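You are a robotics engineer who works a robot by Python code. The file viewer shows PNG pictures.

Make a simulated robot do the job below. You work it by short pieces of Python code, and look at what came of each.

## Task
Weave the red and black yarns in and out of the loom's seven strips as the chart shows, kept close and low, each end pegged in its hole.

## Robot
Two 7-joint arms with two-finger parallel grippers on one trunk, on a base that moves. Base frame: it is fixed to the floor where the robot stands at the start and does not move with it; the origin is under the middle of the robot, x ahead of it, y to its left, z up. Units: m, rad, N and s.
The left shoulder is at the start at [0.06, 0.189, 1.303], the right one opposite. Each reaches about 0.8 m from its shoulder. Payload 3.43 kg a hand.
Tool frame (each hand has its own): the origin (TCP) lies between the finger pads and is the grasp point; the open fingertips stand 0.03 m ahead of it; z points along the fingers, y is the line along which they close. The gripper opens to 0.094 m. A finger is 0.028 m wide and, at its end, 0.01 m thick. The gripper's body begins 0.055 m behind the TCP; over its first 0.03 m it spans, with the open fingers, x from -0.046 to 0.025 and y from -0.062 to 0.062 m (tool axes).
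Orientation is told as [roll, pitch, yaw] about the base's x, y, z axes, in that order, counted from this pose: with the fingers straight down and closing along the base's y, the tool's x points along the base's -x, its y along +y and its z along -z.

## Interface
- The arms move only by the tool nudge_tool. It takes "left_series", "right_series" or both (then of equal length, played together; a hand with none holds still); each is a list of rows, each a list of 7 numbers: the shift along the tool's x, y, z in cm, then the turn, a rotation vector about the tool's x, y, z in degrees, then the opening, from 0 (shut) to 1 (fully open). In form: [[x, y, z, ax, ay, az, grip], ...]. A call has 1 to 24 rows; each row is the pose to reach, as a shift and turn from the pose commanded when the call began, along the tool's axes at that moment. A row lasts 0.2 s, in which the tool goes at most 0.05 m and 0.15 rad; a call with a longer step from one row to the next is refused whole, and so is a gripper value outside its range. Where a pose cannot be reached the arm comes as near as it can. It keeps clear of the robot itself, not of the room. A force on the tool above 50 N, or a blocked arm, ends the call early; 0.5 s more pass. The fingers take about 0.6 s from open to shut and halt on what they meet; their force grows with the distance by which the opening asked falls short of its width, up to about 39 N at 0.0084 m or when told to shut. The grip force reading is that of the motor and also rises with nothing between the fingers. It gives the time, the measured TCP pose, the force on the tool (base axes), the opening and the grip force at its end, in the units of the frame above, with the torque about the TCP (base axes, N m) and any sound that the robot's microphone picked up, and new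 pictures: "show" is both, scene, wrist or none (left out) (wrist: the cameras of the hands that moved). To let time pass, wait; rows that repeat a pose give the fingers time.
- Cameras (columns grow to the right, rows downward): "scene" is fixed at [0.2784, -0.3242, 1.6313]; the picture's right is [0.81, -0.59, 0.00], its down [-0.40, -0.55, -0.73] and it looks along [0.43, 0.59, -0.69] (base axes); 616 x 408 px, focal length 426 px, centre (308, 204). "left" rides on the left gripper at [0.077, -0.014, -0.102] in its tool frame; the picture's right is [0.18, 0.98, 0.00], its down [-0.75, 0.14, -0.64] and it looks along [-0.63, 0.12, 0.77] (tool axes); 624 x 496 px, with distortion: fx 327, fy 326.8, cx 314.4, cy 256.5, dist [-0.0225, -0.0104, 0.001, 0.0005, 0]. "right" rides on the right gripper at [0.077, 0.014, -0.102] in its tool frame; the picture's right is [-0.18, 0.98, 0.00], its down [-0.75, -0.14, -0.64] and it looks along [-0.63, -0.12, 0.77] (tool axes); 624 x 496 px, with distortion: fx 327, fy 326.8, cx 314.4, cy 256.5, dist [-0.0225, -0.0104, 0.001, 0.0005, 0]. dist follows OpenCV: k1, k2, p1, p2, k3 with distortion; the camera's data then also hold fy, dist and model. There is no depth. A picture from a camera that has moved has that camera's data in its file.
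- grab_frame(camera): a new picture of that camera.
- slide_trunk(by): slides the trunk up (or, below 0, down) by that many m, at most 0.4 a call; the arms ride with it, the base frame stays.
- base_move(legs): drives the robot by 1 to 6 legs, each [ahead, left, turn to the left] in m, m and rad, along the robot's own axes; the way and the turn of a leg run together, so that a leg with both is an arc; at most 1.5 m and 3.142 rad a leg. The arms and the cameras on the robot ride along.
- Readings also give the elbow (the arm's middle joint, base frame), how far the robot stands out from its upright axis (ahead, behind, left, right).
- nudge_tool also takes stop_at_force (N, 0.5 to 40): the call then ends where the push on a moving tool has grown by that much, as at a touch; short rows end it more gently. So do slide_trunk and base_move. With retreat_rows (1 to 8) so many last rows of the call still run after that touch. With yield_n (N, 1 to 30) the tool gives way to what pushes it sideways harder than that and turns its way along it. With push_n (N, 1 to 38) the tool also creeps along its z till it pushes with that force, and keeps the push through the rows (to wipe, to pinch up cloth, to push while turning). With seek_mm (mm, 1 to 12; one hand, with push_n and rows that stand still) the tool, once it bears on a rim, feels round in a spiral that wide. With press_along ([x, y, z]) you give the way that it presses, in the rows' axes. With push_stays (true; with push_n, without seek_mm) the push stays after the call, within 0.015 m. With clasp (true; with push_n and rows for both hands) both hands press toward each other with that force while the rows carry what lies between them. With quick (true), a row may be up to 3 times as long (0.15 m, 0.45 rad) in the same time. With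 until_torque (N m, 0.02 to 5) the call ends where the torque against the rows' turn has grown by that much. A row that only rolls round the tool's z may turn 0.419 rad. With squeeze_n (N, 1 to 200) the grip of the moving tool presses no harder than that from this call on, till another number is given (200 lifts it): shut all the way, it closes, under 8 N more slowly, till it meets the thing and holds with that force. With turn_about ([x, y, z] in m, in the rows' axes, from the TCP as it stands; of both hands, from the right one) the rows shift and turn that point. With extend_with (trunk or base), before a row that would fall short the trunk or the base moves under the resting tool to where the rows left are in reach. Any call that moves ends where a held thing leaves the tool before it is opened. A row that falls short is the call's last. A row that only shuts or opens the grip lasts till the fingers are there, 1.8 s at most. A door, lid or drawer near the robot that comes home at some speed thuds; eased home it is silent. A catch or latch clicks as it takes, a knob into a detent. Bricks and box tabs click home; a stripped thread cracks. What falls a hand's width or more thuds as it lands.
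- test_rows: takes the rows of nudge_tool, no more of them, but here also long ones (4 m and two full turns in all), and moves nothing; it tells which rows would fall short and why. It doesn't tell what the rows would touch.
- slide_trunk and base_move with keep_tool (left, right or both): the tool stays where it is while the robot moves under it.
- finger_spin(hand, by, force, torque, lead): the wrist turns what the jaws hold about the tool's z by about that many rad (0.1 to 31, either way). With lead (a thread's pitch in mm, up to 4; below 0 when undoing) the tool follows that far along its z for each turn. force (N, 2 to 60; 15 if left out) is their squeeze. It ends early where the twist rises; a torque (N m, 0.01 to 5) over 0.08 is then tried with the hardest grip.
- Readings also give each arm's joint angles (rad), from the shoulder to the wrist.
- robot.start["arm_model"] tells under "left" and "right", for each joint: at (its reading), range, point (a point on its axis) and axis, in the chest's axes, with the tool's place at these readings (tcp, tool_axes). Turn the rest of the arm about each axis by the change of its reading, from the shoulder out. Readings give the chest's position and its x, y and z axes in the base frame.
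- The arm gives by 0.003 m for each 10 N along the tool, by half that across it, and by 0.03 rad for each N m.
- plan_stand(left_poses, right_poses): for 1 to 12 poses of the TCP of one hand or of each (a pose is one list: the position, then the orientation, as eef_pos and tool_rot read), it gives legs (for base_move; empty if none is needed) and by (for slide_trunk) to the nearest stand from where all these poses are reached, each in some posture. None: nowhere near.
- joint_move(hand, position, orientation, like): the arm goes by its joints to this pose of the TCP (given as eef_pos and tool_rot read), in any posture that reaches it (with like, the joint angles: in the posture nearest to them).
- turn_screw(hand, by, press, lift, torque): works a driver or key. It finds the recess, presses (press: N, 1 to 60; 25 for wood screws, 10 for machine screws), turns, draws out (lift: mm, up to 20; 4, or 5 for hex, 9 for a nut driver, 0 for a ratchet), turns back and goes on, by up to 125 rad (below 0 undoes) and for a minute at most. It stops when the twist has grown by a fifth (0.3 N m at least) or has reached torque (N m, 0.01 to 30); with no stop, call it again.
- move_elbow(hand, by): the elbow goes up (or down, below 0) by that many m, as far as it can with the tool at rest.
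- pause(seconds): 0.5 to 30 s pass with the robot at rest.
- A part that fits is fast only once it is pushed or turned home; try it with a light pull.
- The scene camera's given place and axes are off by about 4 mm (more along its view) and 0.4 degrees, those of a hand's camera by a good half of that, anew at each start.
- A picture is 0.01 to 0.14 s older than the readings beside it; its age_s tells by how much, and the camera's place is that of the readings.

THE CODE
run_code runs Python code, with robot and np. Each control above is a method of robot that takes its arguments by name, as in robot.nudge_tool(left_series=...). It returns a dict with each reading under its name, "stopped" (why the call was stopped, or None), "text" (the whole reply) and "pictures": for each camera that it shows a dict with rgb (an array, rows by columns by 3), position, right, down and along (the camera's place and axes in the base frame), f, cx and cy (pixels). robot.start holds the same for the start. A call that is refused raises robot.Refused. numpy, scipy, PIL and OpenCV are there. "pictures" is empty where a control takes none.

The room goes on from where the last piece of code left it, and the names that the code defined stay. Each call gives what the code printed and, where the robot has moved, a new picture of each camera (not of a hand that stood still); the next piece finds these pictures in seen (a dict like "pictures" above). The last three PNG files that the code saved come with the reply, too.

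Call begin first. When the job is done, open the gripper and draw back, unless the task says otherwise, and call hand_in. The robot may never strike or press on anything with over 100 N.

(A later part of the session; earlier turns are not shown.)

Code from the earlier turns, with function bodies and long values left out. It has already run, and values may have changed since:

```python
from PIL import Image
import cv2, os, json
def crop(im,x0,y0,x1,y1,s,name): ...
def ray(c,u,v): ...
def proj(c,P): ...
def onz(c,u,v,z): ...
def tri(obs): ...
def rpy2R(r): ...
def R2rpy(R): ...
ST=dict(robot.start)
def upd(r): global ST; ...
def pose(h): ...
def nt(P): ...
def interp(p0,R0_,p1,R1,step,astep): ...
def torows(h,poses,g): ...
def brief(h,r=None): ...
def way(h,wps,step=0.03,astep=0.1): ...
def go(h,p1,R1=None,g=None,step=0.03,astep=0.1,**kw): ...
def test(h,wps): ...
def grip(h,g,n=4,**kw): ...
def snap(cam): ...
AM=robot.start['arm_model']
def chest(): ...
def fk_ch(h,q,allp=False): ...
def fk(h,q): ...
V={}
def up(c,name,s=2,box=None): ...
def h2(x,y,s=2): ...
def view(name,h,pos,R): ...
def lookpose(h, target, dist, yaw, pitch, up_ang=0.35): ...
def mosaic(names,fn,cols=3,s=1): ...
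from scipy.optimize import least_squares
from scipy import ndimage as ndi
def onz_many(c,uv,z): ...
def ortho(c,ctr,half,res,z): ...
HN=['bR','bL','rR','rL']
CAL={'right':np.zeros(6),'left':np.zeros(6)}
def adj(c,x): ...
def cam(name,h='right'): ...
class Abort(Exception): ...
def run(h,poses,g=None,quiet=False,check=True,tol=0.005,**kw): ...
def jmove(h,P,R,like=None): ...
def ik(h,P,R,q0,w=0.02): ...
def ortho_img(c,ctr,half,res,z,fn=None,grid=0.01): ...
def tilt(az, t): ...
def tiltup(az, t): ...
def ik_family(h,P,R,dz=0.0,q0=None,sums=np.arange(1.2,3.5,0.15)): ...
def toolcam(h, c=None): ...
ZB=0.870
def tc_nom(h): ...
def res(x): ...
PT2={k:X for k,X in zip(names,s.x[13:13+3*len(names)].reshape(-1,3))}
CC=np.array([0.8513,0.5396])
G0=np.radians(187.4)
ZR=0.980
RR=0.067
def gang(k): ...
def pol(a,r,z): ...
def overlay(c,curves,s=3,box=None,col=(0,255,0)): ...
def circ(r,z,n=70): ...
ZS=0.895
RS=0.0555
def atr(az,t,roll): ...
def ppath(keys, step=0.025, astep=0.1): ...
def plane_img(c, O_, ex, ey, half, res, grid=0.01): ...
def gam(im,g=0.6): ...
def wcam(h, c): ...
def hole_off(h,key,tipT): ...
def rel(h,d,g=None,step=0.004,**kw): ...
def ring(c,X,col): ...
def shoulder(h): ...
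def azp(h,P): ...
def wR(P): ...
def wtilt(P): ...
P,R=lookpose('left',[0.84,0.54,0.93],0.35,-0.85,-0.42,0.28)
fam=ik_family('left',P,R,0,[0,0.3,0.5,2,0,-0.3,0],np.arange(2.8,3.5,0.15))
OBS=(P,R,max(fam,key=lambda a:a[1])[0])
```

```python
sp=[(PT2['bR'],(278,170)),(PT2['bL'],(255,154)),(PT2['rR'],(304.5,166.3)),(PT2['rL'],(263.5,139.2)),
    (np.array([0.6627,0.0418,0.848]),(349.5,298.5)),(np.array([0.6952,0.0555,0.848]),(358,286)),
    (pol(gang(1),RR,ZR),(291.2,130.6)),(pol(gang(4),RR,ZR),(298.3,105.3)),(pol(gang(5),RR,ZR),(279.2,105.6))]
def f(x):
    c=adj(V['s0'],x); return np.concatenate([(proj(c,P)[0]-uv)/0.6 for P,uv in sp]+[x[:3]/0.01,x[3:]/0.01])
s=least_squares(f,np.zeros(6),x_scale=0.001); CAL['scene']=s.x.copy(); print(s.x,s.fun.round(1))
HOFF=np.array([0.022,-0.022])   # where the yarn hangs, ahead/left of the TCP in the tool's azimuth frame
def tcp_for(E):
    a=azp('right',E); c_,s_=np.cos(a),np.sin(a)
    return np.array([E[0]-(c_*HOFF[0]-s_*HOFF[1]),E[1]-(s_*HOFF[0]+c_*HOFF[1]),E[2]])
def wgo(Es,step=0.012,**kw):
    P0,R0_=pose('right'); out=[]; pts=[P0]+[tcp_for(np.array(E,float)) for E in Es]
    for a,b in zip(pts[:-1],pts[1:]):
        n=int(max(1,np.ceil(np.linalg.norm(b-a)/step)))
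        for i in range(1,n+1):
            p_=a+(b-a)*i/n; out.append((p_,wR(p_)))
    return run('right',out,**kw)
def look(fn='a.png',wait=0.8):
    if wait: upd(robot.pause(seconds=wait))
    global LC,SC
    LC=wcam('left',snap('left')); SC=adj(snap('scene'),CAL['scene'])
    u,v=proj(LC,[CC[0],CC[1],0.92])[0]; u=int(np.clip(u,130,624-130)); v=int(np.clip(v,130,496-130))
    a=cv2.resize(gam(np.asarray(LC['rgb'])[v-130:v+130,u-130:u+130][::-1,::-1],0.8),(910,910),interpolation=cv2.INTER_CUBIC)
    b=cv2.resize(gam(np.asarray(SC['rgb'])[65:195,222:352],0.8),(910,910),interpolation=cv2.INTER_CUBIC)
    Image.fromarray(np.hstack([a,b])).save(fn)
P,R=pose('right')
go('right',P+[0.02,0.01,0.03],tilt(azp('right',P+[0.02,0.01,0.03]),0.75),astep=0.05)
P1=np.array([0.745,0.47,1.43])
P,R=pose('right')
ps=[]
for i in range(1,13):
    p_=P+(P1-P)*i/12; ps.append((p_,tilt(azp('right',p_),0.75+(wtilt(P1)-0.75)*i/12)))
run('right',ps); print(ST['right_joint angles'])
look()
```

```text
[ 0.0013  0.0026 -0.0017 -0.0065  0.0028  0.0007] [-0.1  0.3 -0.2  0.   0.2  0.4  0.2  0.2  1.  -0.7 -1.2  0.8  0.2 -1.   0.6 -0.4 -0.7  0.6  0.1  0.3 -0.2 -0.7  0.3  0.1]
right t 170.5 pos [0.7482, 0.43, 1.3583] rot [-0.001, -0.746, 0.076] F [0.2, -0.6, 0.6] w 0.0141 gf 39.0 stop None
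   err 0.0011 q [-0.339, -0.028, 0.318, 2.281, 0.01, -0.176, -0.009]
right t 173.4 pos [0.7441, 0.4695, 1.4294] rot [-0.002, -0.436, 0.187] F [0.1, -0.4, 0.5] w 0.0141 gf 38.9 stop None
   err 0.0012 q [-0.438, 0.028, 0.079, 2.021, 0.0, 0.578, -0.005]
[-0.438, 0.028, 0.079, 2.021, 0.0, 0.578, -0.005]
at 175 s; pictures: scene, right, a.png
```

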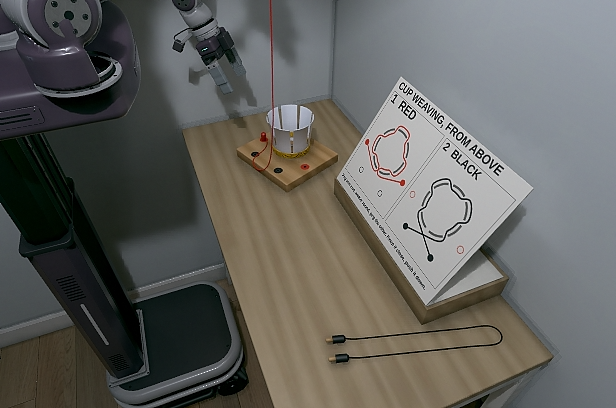

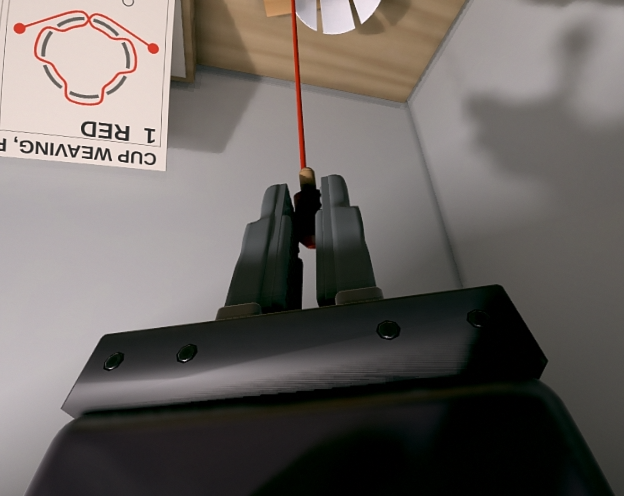

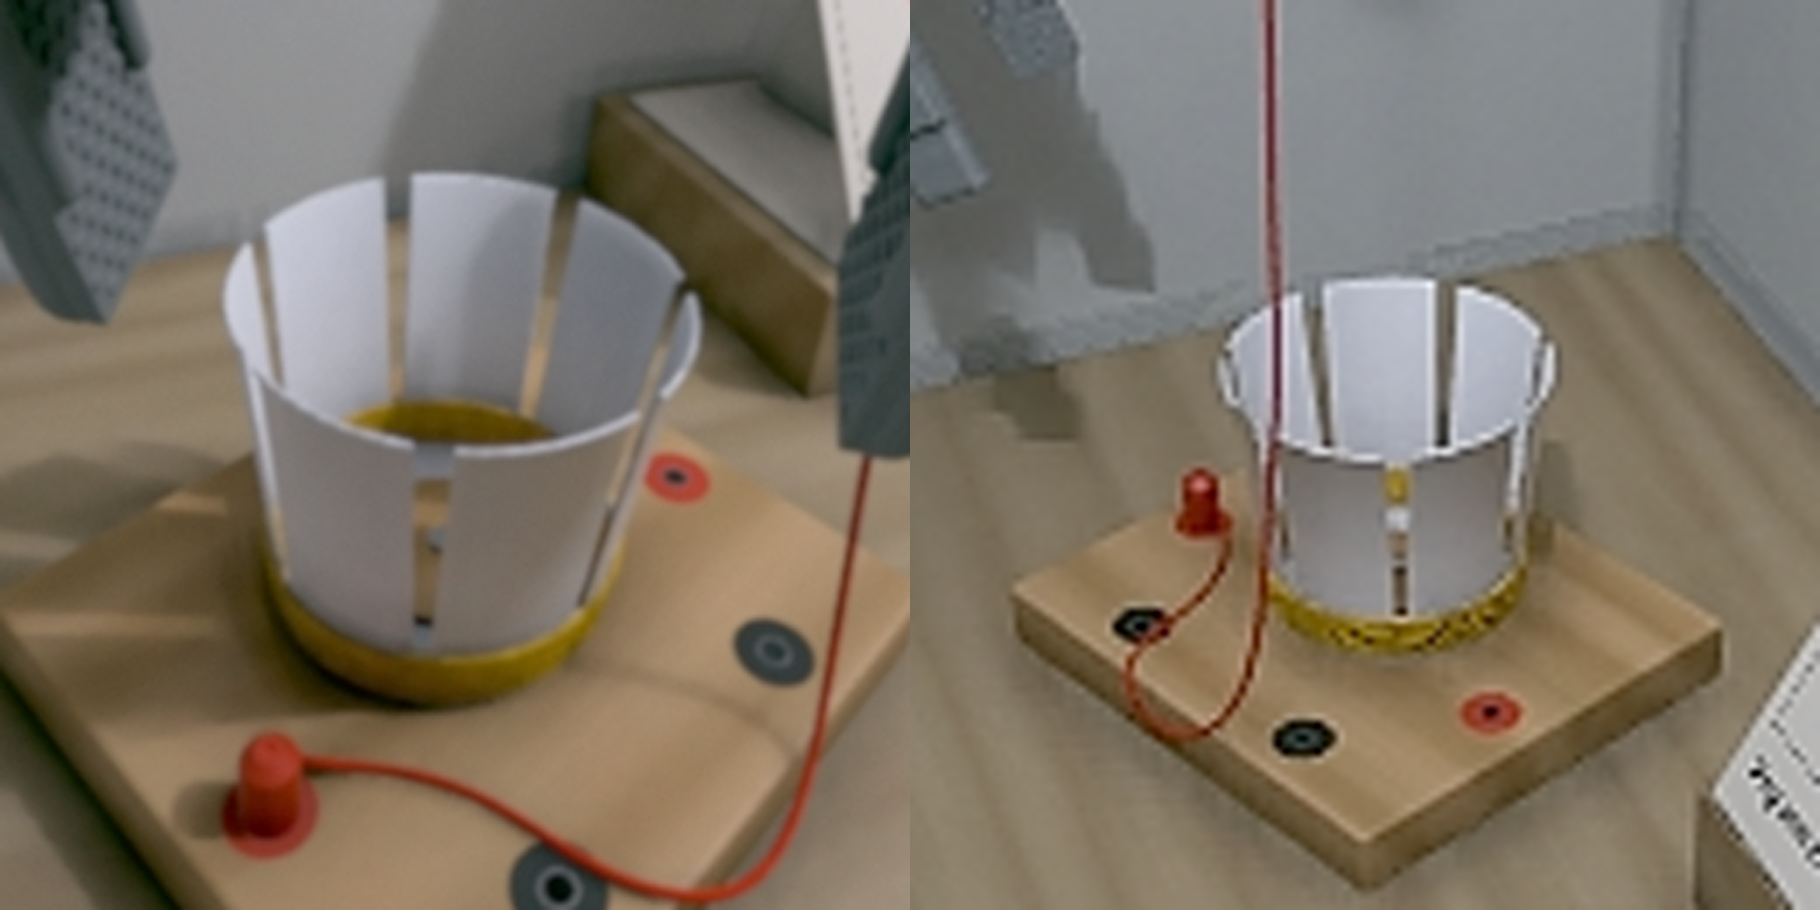

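```python
HOFF=np.array([0.022,-0.002])
def redness(c):
    f=np.asarray(c['rgb']).astype(np.float32)
    a=(f[...,0]-f[...,1])/(f[...,0]+f[...,1]+20)-0.45*np.clip((f[...,1]-f[...,2])/(f[...,1]+f[...,2]+20),0,1)
    bg=cv2.medianBlur(a.astype(np.float32),5); bg=ndi.grey_opening(a,size=(7,7))
    return np.clip(a-bg,0,1)
def darkness(c):
    f=np.log(np.asarray(c['rgb']).astype(np.float32).mean(2)+12)
    return np.clip(ndi.grey_closing(f,size=(7,7))-f,0,2)/4
GX=np.arange(0.71,0.99,0.002);GY=np.arange(0.40,0.68,0.002);GZ=np.arange(0.868,1.08,0.002)
VOX=np.stack(np.meshgrid(GX,GY,GZ,indexing='ij'),-1).reshape(-1,3).astype(np.float32)
_pc={}
def vproj(c):
    key=tuple(np.round(np.concatenate([c['position'],c['along'],c['right']]),4))
    if key not in _pc:
        if len(_pc)>6: _pc.clear()
        _pc[key]=proj(c,VOX).astype(np.float32)
    return _pc[key]
def vsample(c,m):
    uv=vproj(c).reshape(len(GX),-1,2)
    return cv2.remap(m.astype(np.float32),uv[...,0].copy(),uv[...,1].copy(),cv2.INTER_LINEAR).ravel()
def trace(cams,fn='b.png',score=None,th=0.06):
    score=score or redness
    sc=np.min([vsample(c,score(c)) for c in cams],0); idx=np.where(sc>th)[0]; Q=VOX[idx]
    res=0.0004; n=700; im=np.full((n,n,3),255,np.uint8)
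    px=lambda x,y:(int((CC[1]-y)/res+n/2),int((CC[0]-x)/res+n/2))
    for k in range(7):
        for r_,w_,col in((RR,0.08,(0,0,0)),(RS,0.054,(170,170,170))):
            pts=np.array([px(*pol(a,r_,0)[:2]) for a in np.linspace(gang(k)+w_,gang(k+1)-w_,12)],np.int32); cv2.polylines(im,[pts],False,col,2)
        cv2.putText(im,'g%d'%k,px(*pol(gang(k),0.04,0)[:2]),0,0.5,(0,120,0),1)
    for k in HN: cv2.circle(im,px(*PT2[k][:2]),12,(255,0,0) if k[0]=='r' else (0,0,0),1)
    cm=cv2.applyColorMap(np.arange(256,dtype=np.uint8).reshape(-1,1),cv2.COLORMAP_JET)[:,0,::-1]
    im2=np.full((n,900,3),255,np.uint8); p2=lambda a,z:(int(((a-G0+1.5)%(2*np.pi))/(2*np.pi)*900),int(n-30-(z-0.868)/0.00033))
    for k in range(7):
        cv2.line(im2,p2(gang(k),ZS),p2(gang(k),ZR),(0,0,0),1); cv2.putText(im2,'g%d'%k,p2(gang(k),ZR+0.003),0,0.5,(0,120,0),1)
    for z in(ZB,ZS,ZR): cv2.line(im2,(0,p2(0,z)[1]),(900,p2(0,z)[1]),(150,150,150),1)
    for q in Q[np.argsort(Q[:,2])]:
        col=tuple(int(x) for x in cm[int(np.clip((q[2]-0.868)/0.212*255,0,255))])
        cv2.circle(im,px(q[0],q[1]),2,col,-1)
        d=q[:2]-CC; ins=np.linalg.norm(d)<RS+(q[2]-ZS)*0.135
        cv2.circle(im2,p2(np.arctan2(d[1],d[0]),q[2]),2,(0,0,255) if ins else (255,0,0),-1)
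    for q in Q[np.abs(Q[:,2]-ZR)<0.0011]: cv2.circle(im,px(q[0],q[1]),3,(255,0,255),-1)
    P,R=pose('right'); a=azp('right',P); E=P[:2]+np.array([[np.cos(a),-np.sin(a)],[np.sin(a),np.cos(a)]])@HOFF
    cv2.drawMarker(im,px(*E),(0,0,0),cv2.MARKER_CROSS,14,2)
    Image.fromarray(np.hstack([im,im2])).save(fn); return Q
wgo([[0.765,0.50,1.48],[0.765,0.525,1.51]])
look(); Q=trace([LC,SC])
```

```text
right t 177.3 pos [0.7416, 0.52, 1.5098] rot [0.007, -0.595, 0.297] F [0.1, -0.3, 0.3] w 0.0141 gf 38.8 stop None
   err 0.0018 q [-0.562, -0.052, 0.005, 1.948, 0.005, 0.644, 0.002]
at 178 s; pictures: scene, right, a.png, b.png
```

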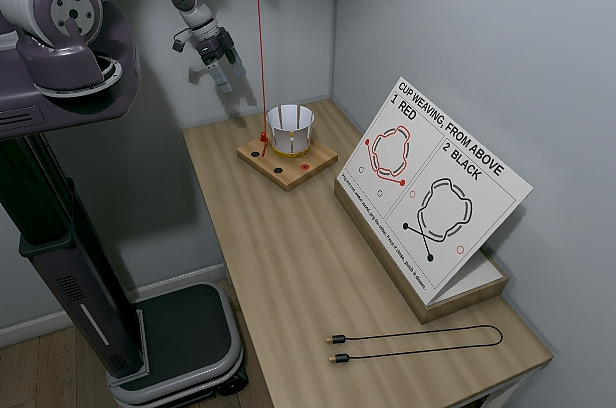

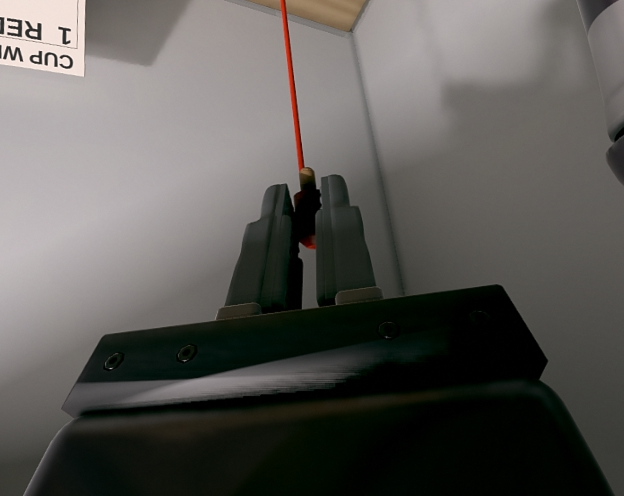

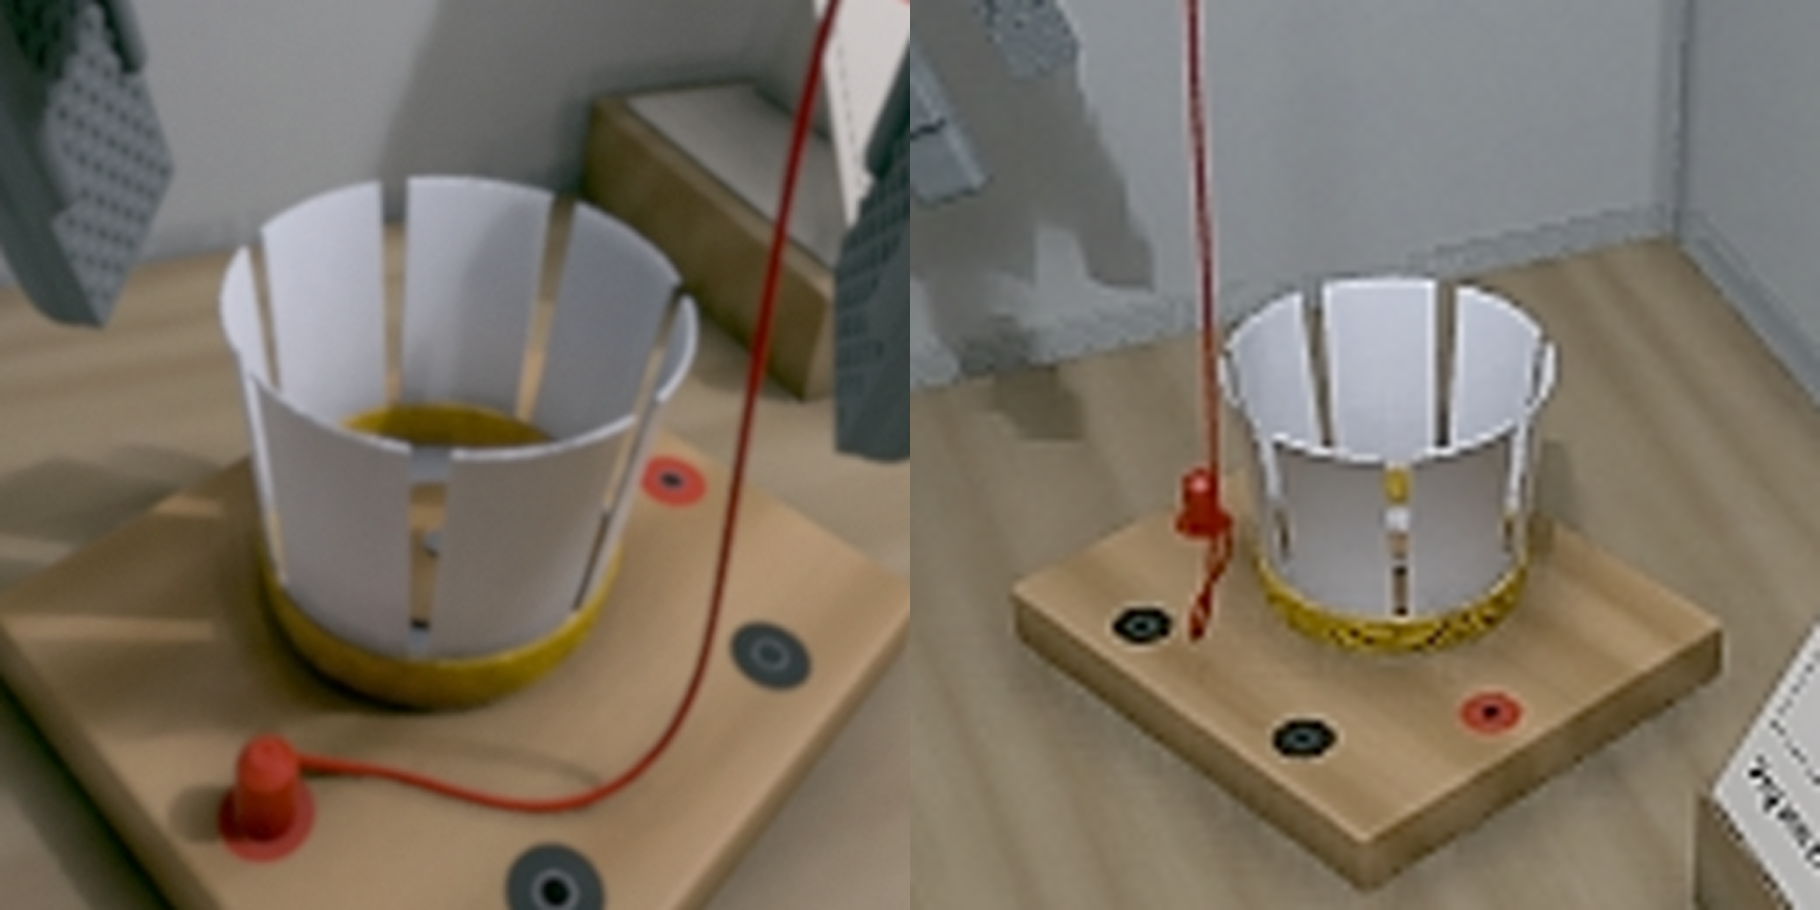

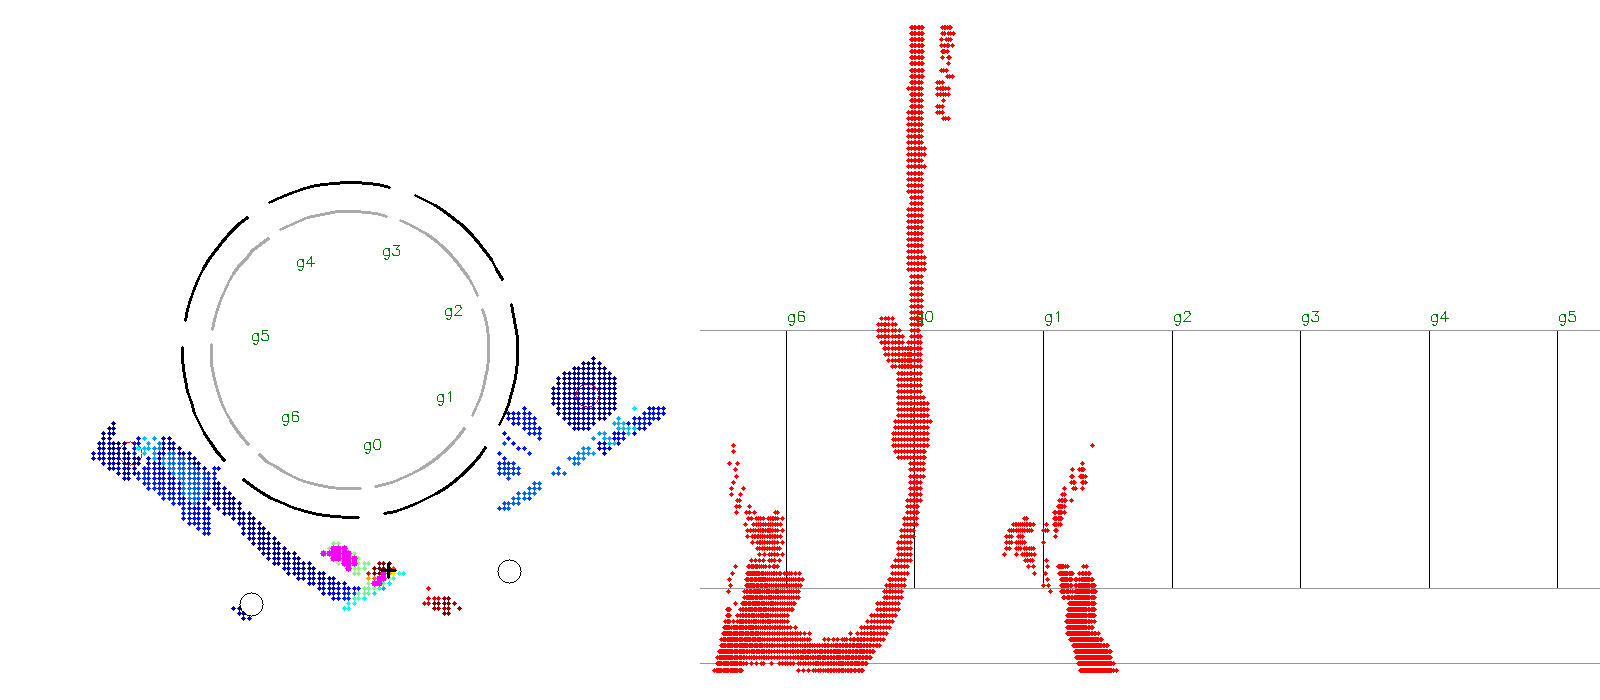

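```python
def E(k,r,z): return pol(gang(k),r,z)
wgo([E(0.0,0.08,1.527),E(0.03,0.05,1.527),E(0.1,0.03,1.52)],step=0.006)
look(); Q=trace([LC,SC])
```

```text
right t 181.5 pos [0.8016, 0.5301, 1.5208] rot [-0.012, -0.666, 0.291] F [1.2, -0.1, 0.3] w 0.0141 gf 38.3 stop None
   err 0.0019 q [-0.552, 0.098, -0.003, 1.773, -0.023, 0.607, 0.021]
at 182 s; pictures: scene, right, a.png, b.png
```

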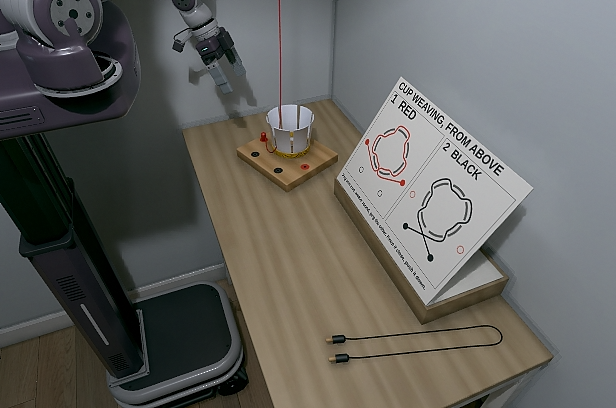

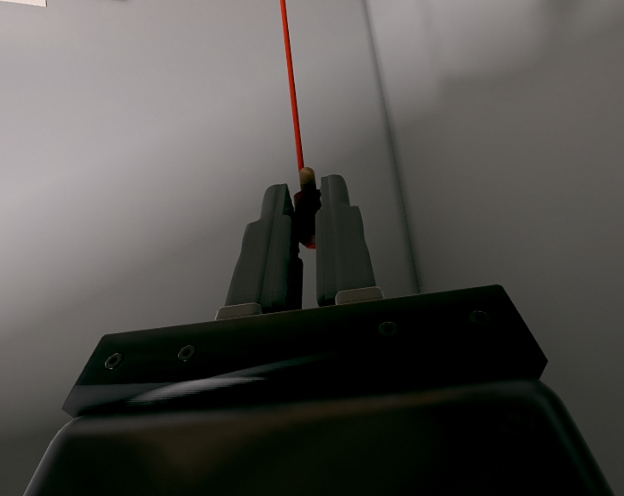

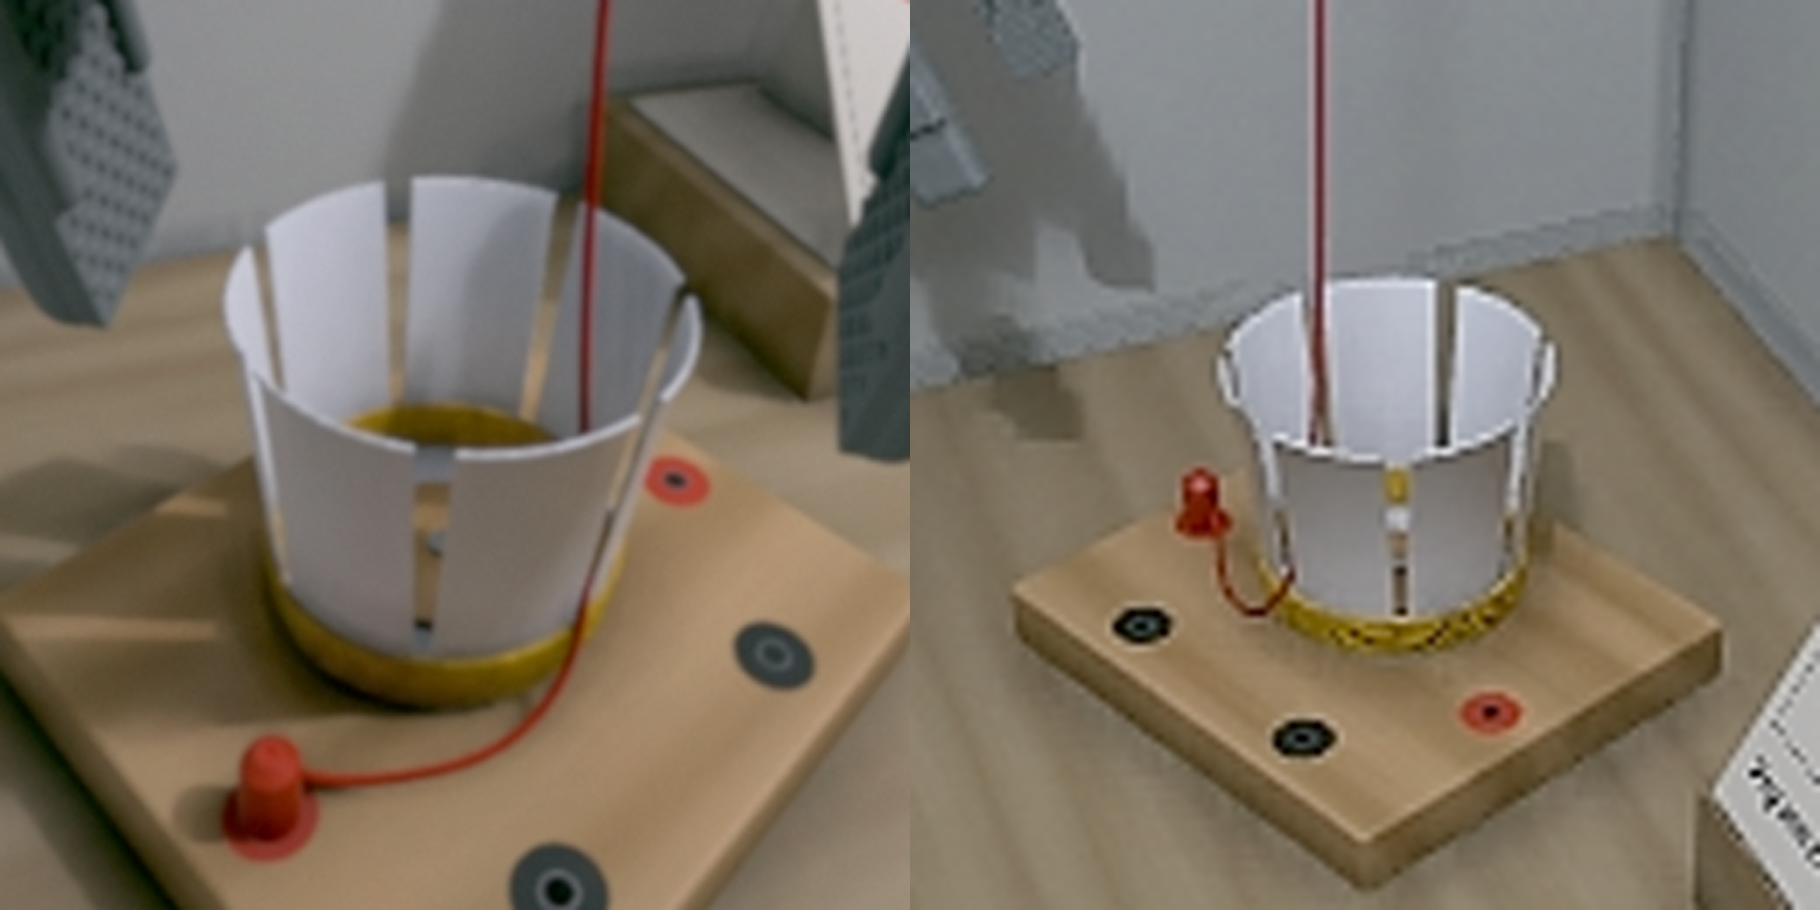

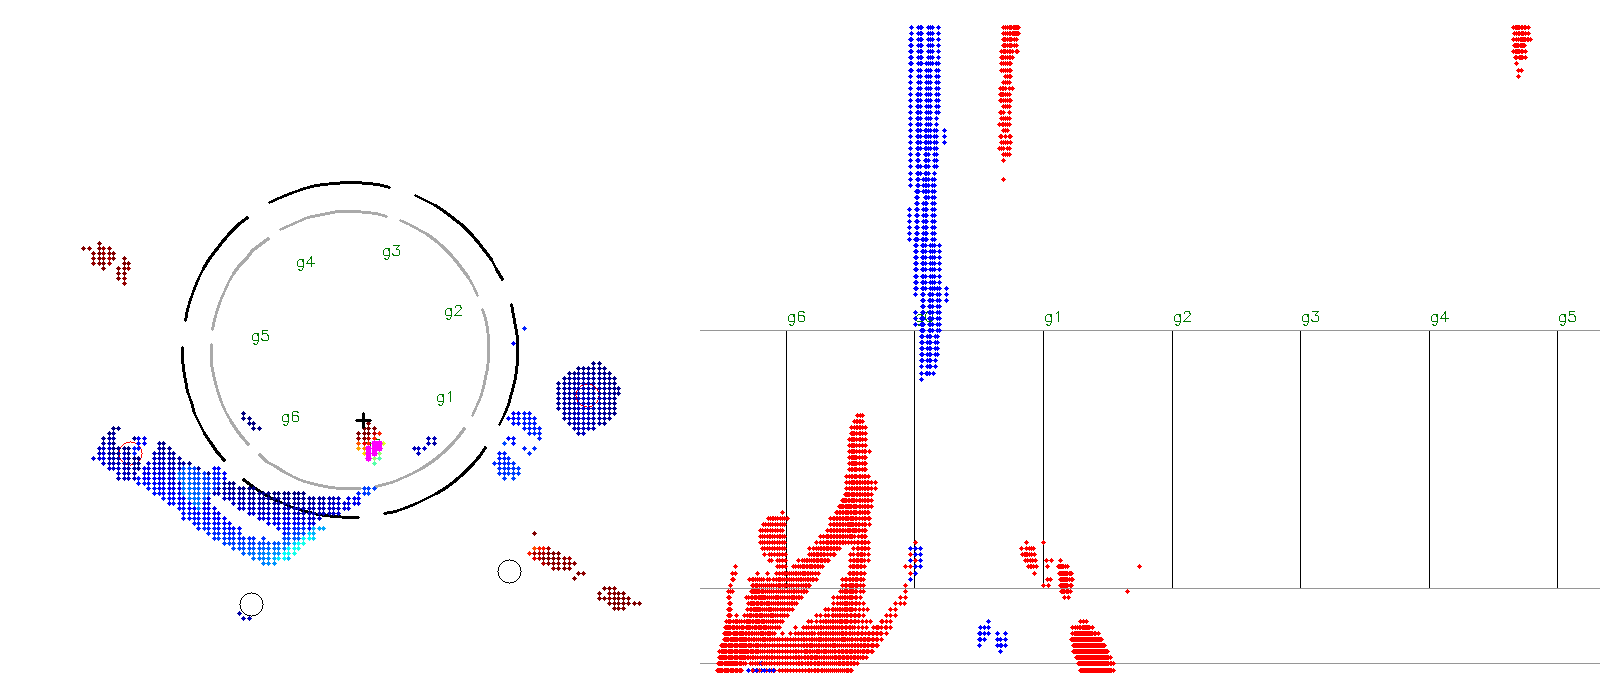

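```python
wgo([E(0.5,0.035,1.508),E(1.03,0.045,1.49)],step=0.006)
look('c.png')
wgo([E(1.05,0.07,1.485),E(1.1,0.10,1.472)],step=0.006)
look(); Q=trace([LC,SC])
```

```text
right t 184.5 pos [0.8061, 0.4962, 1.4882] rot [0.003, -0.607, 0.218] F [0.5, 0.0, 0.0] w 0.0141 gf 38.9 stop None
   err 0.0026 q [-0.473, 0.117, 0.028, 1.801, 0.007, 0.586, -0.009]
right t 187.8 pos [0.7873, 0.4501, 1.4729] rot [0.007, -0.542, 0.109] F [0.6, 0.1, 0.0] w 0.0141 gf 38.8 stop None
   err 0.0023 q [-0.377, 0.066, 0.049, 1.874, -0.002, 0.609, 0.01]
at 189 s; pictures: scene, right, c.png, a.png, b.png
```

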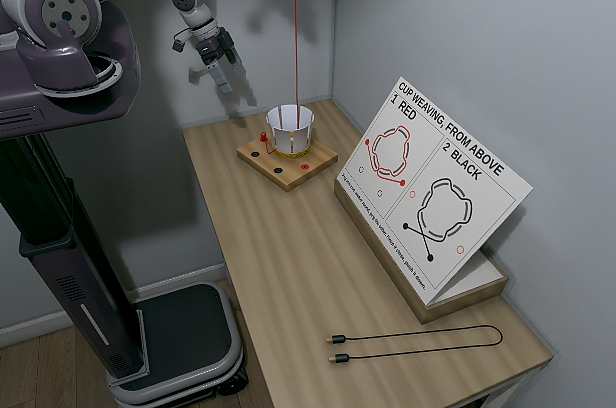

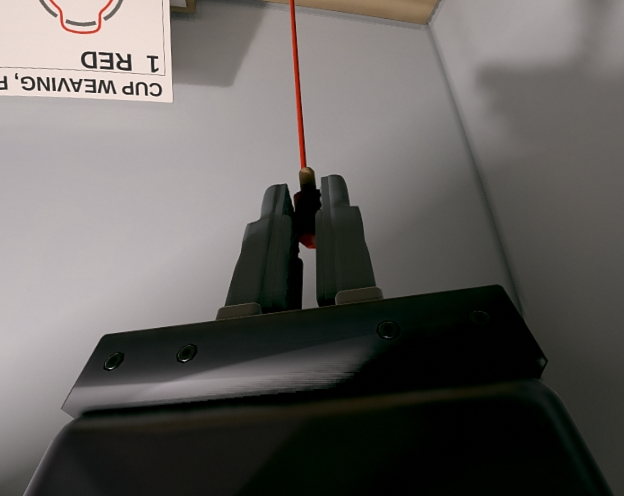

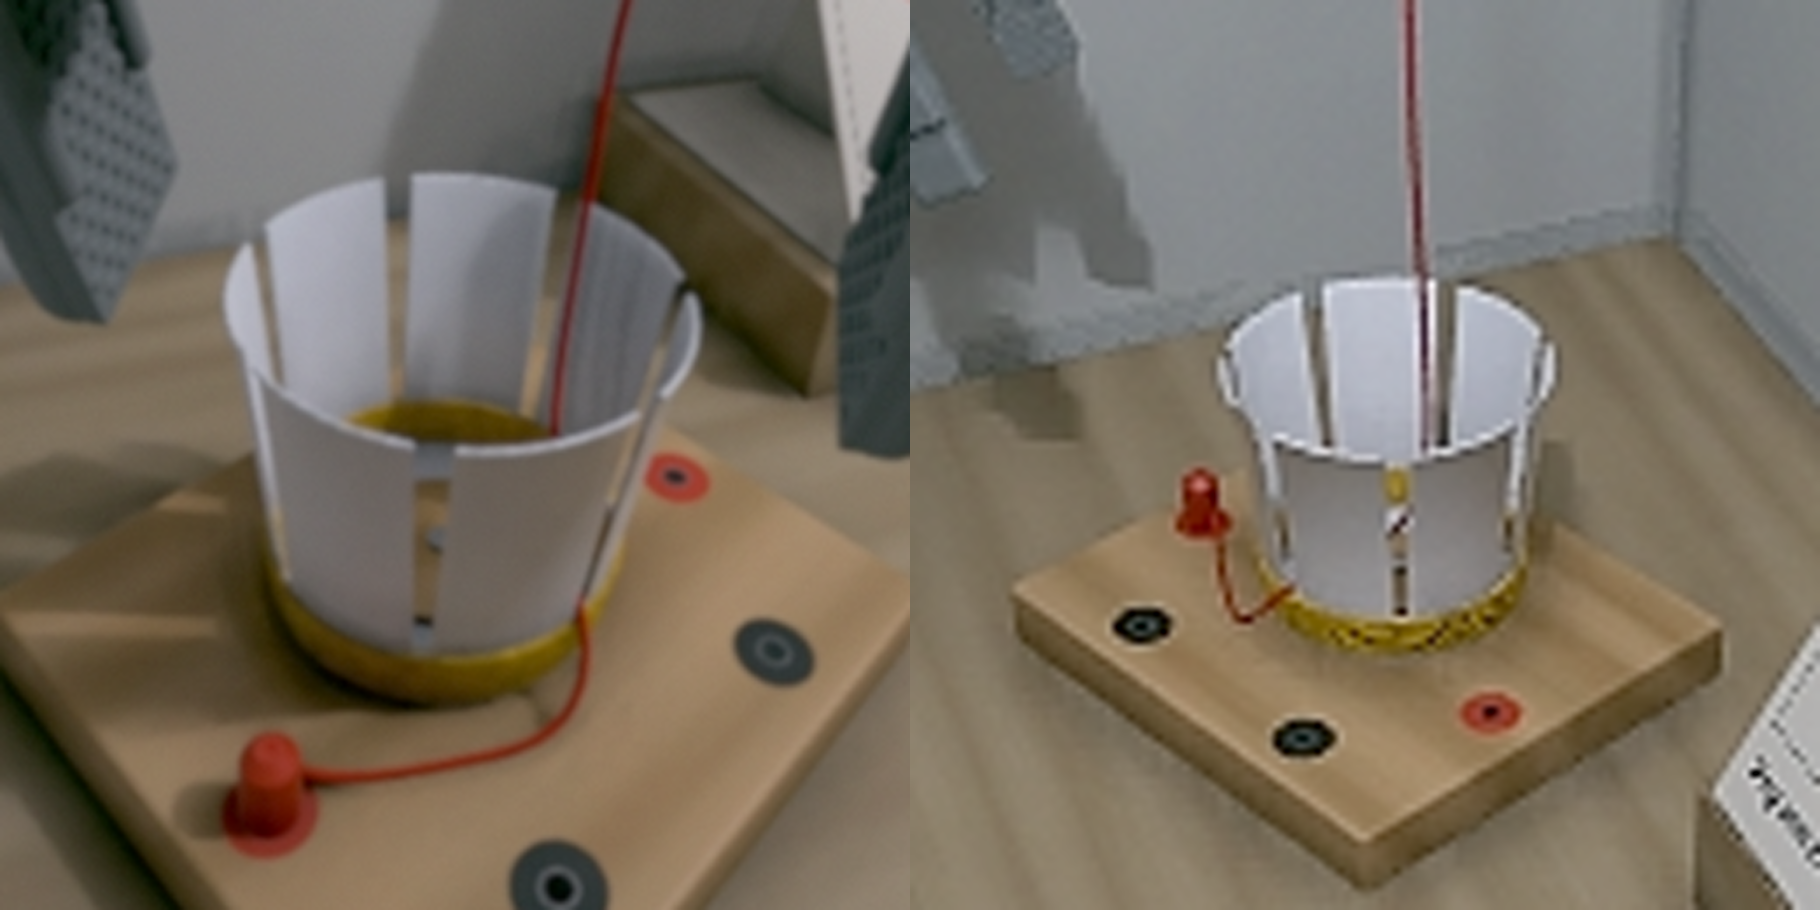

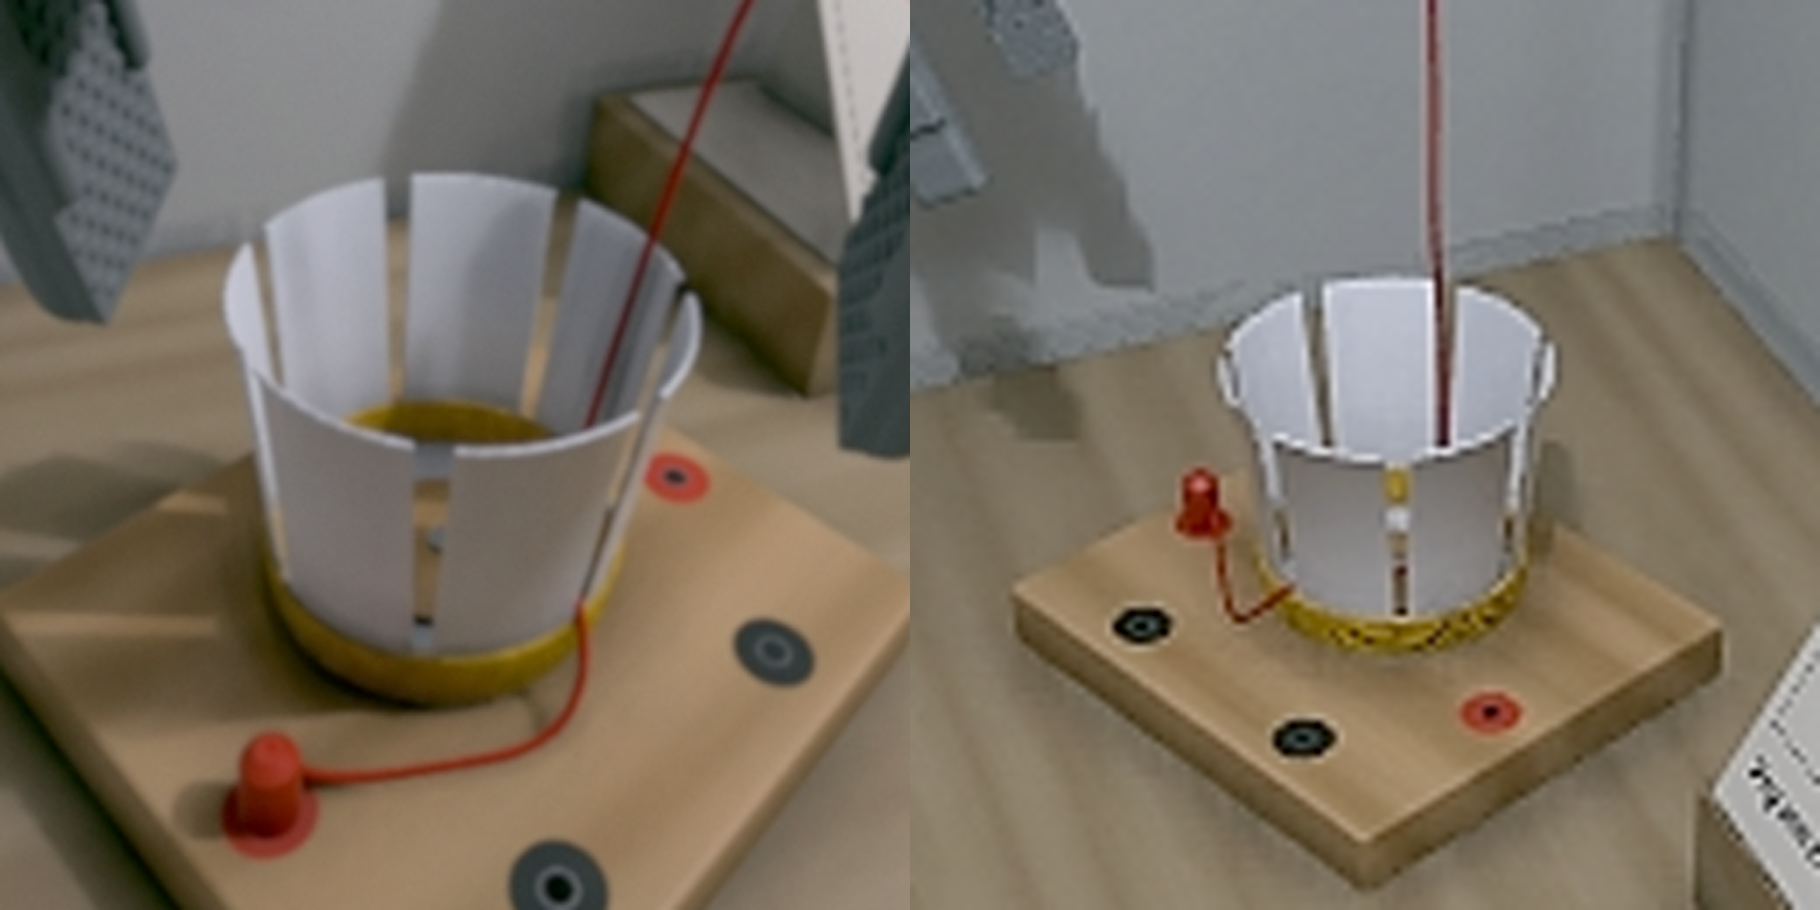

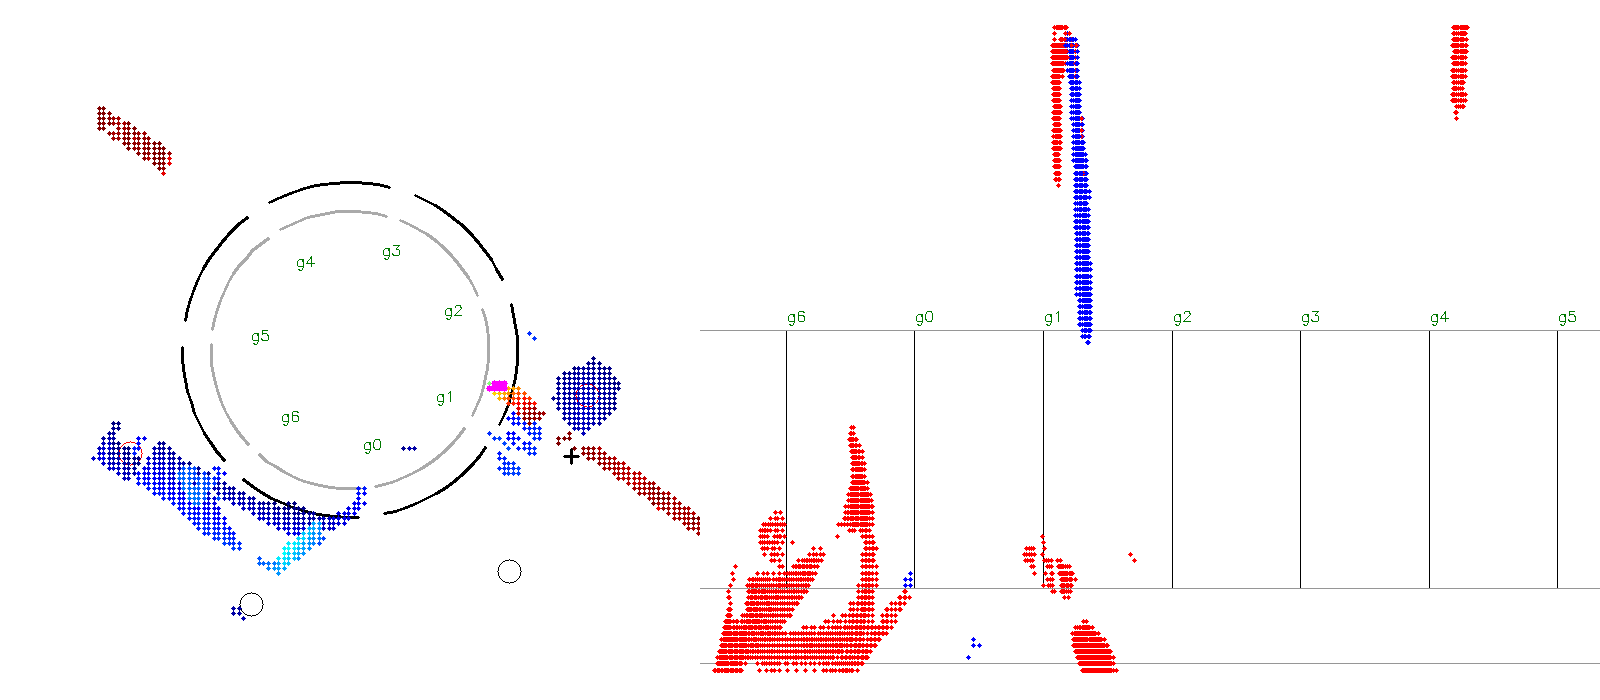

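```python
wgo([E(0.95,0.09,1.497)],step=0.005)
look(); Q=trace([LC,SC])
```

```text
right t 190.2 pos [0.78, 0.4648, 1.4947] rot [-0.002, -0.585, 0.152] F [0.5, -0.1, -0.5] w 0.0141 gf 38.7 stop None
   err 0.0027 q [-0.417, 0.023, 0.033, 1.881, -0.016, 0.62, 0.021]
at 191 s; pictures: scene, right, a.png, b.png
```

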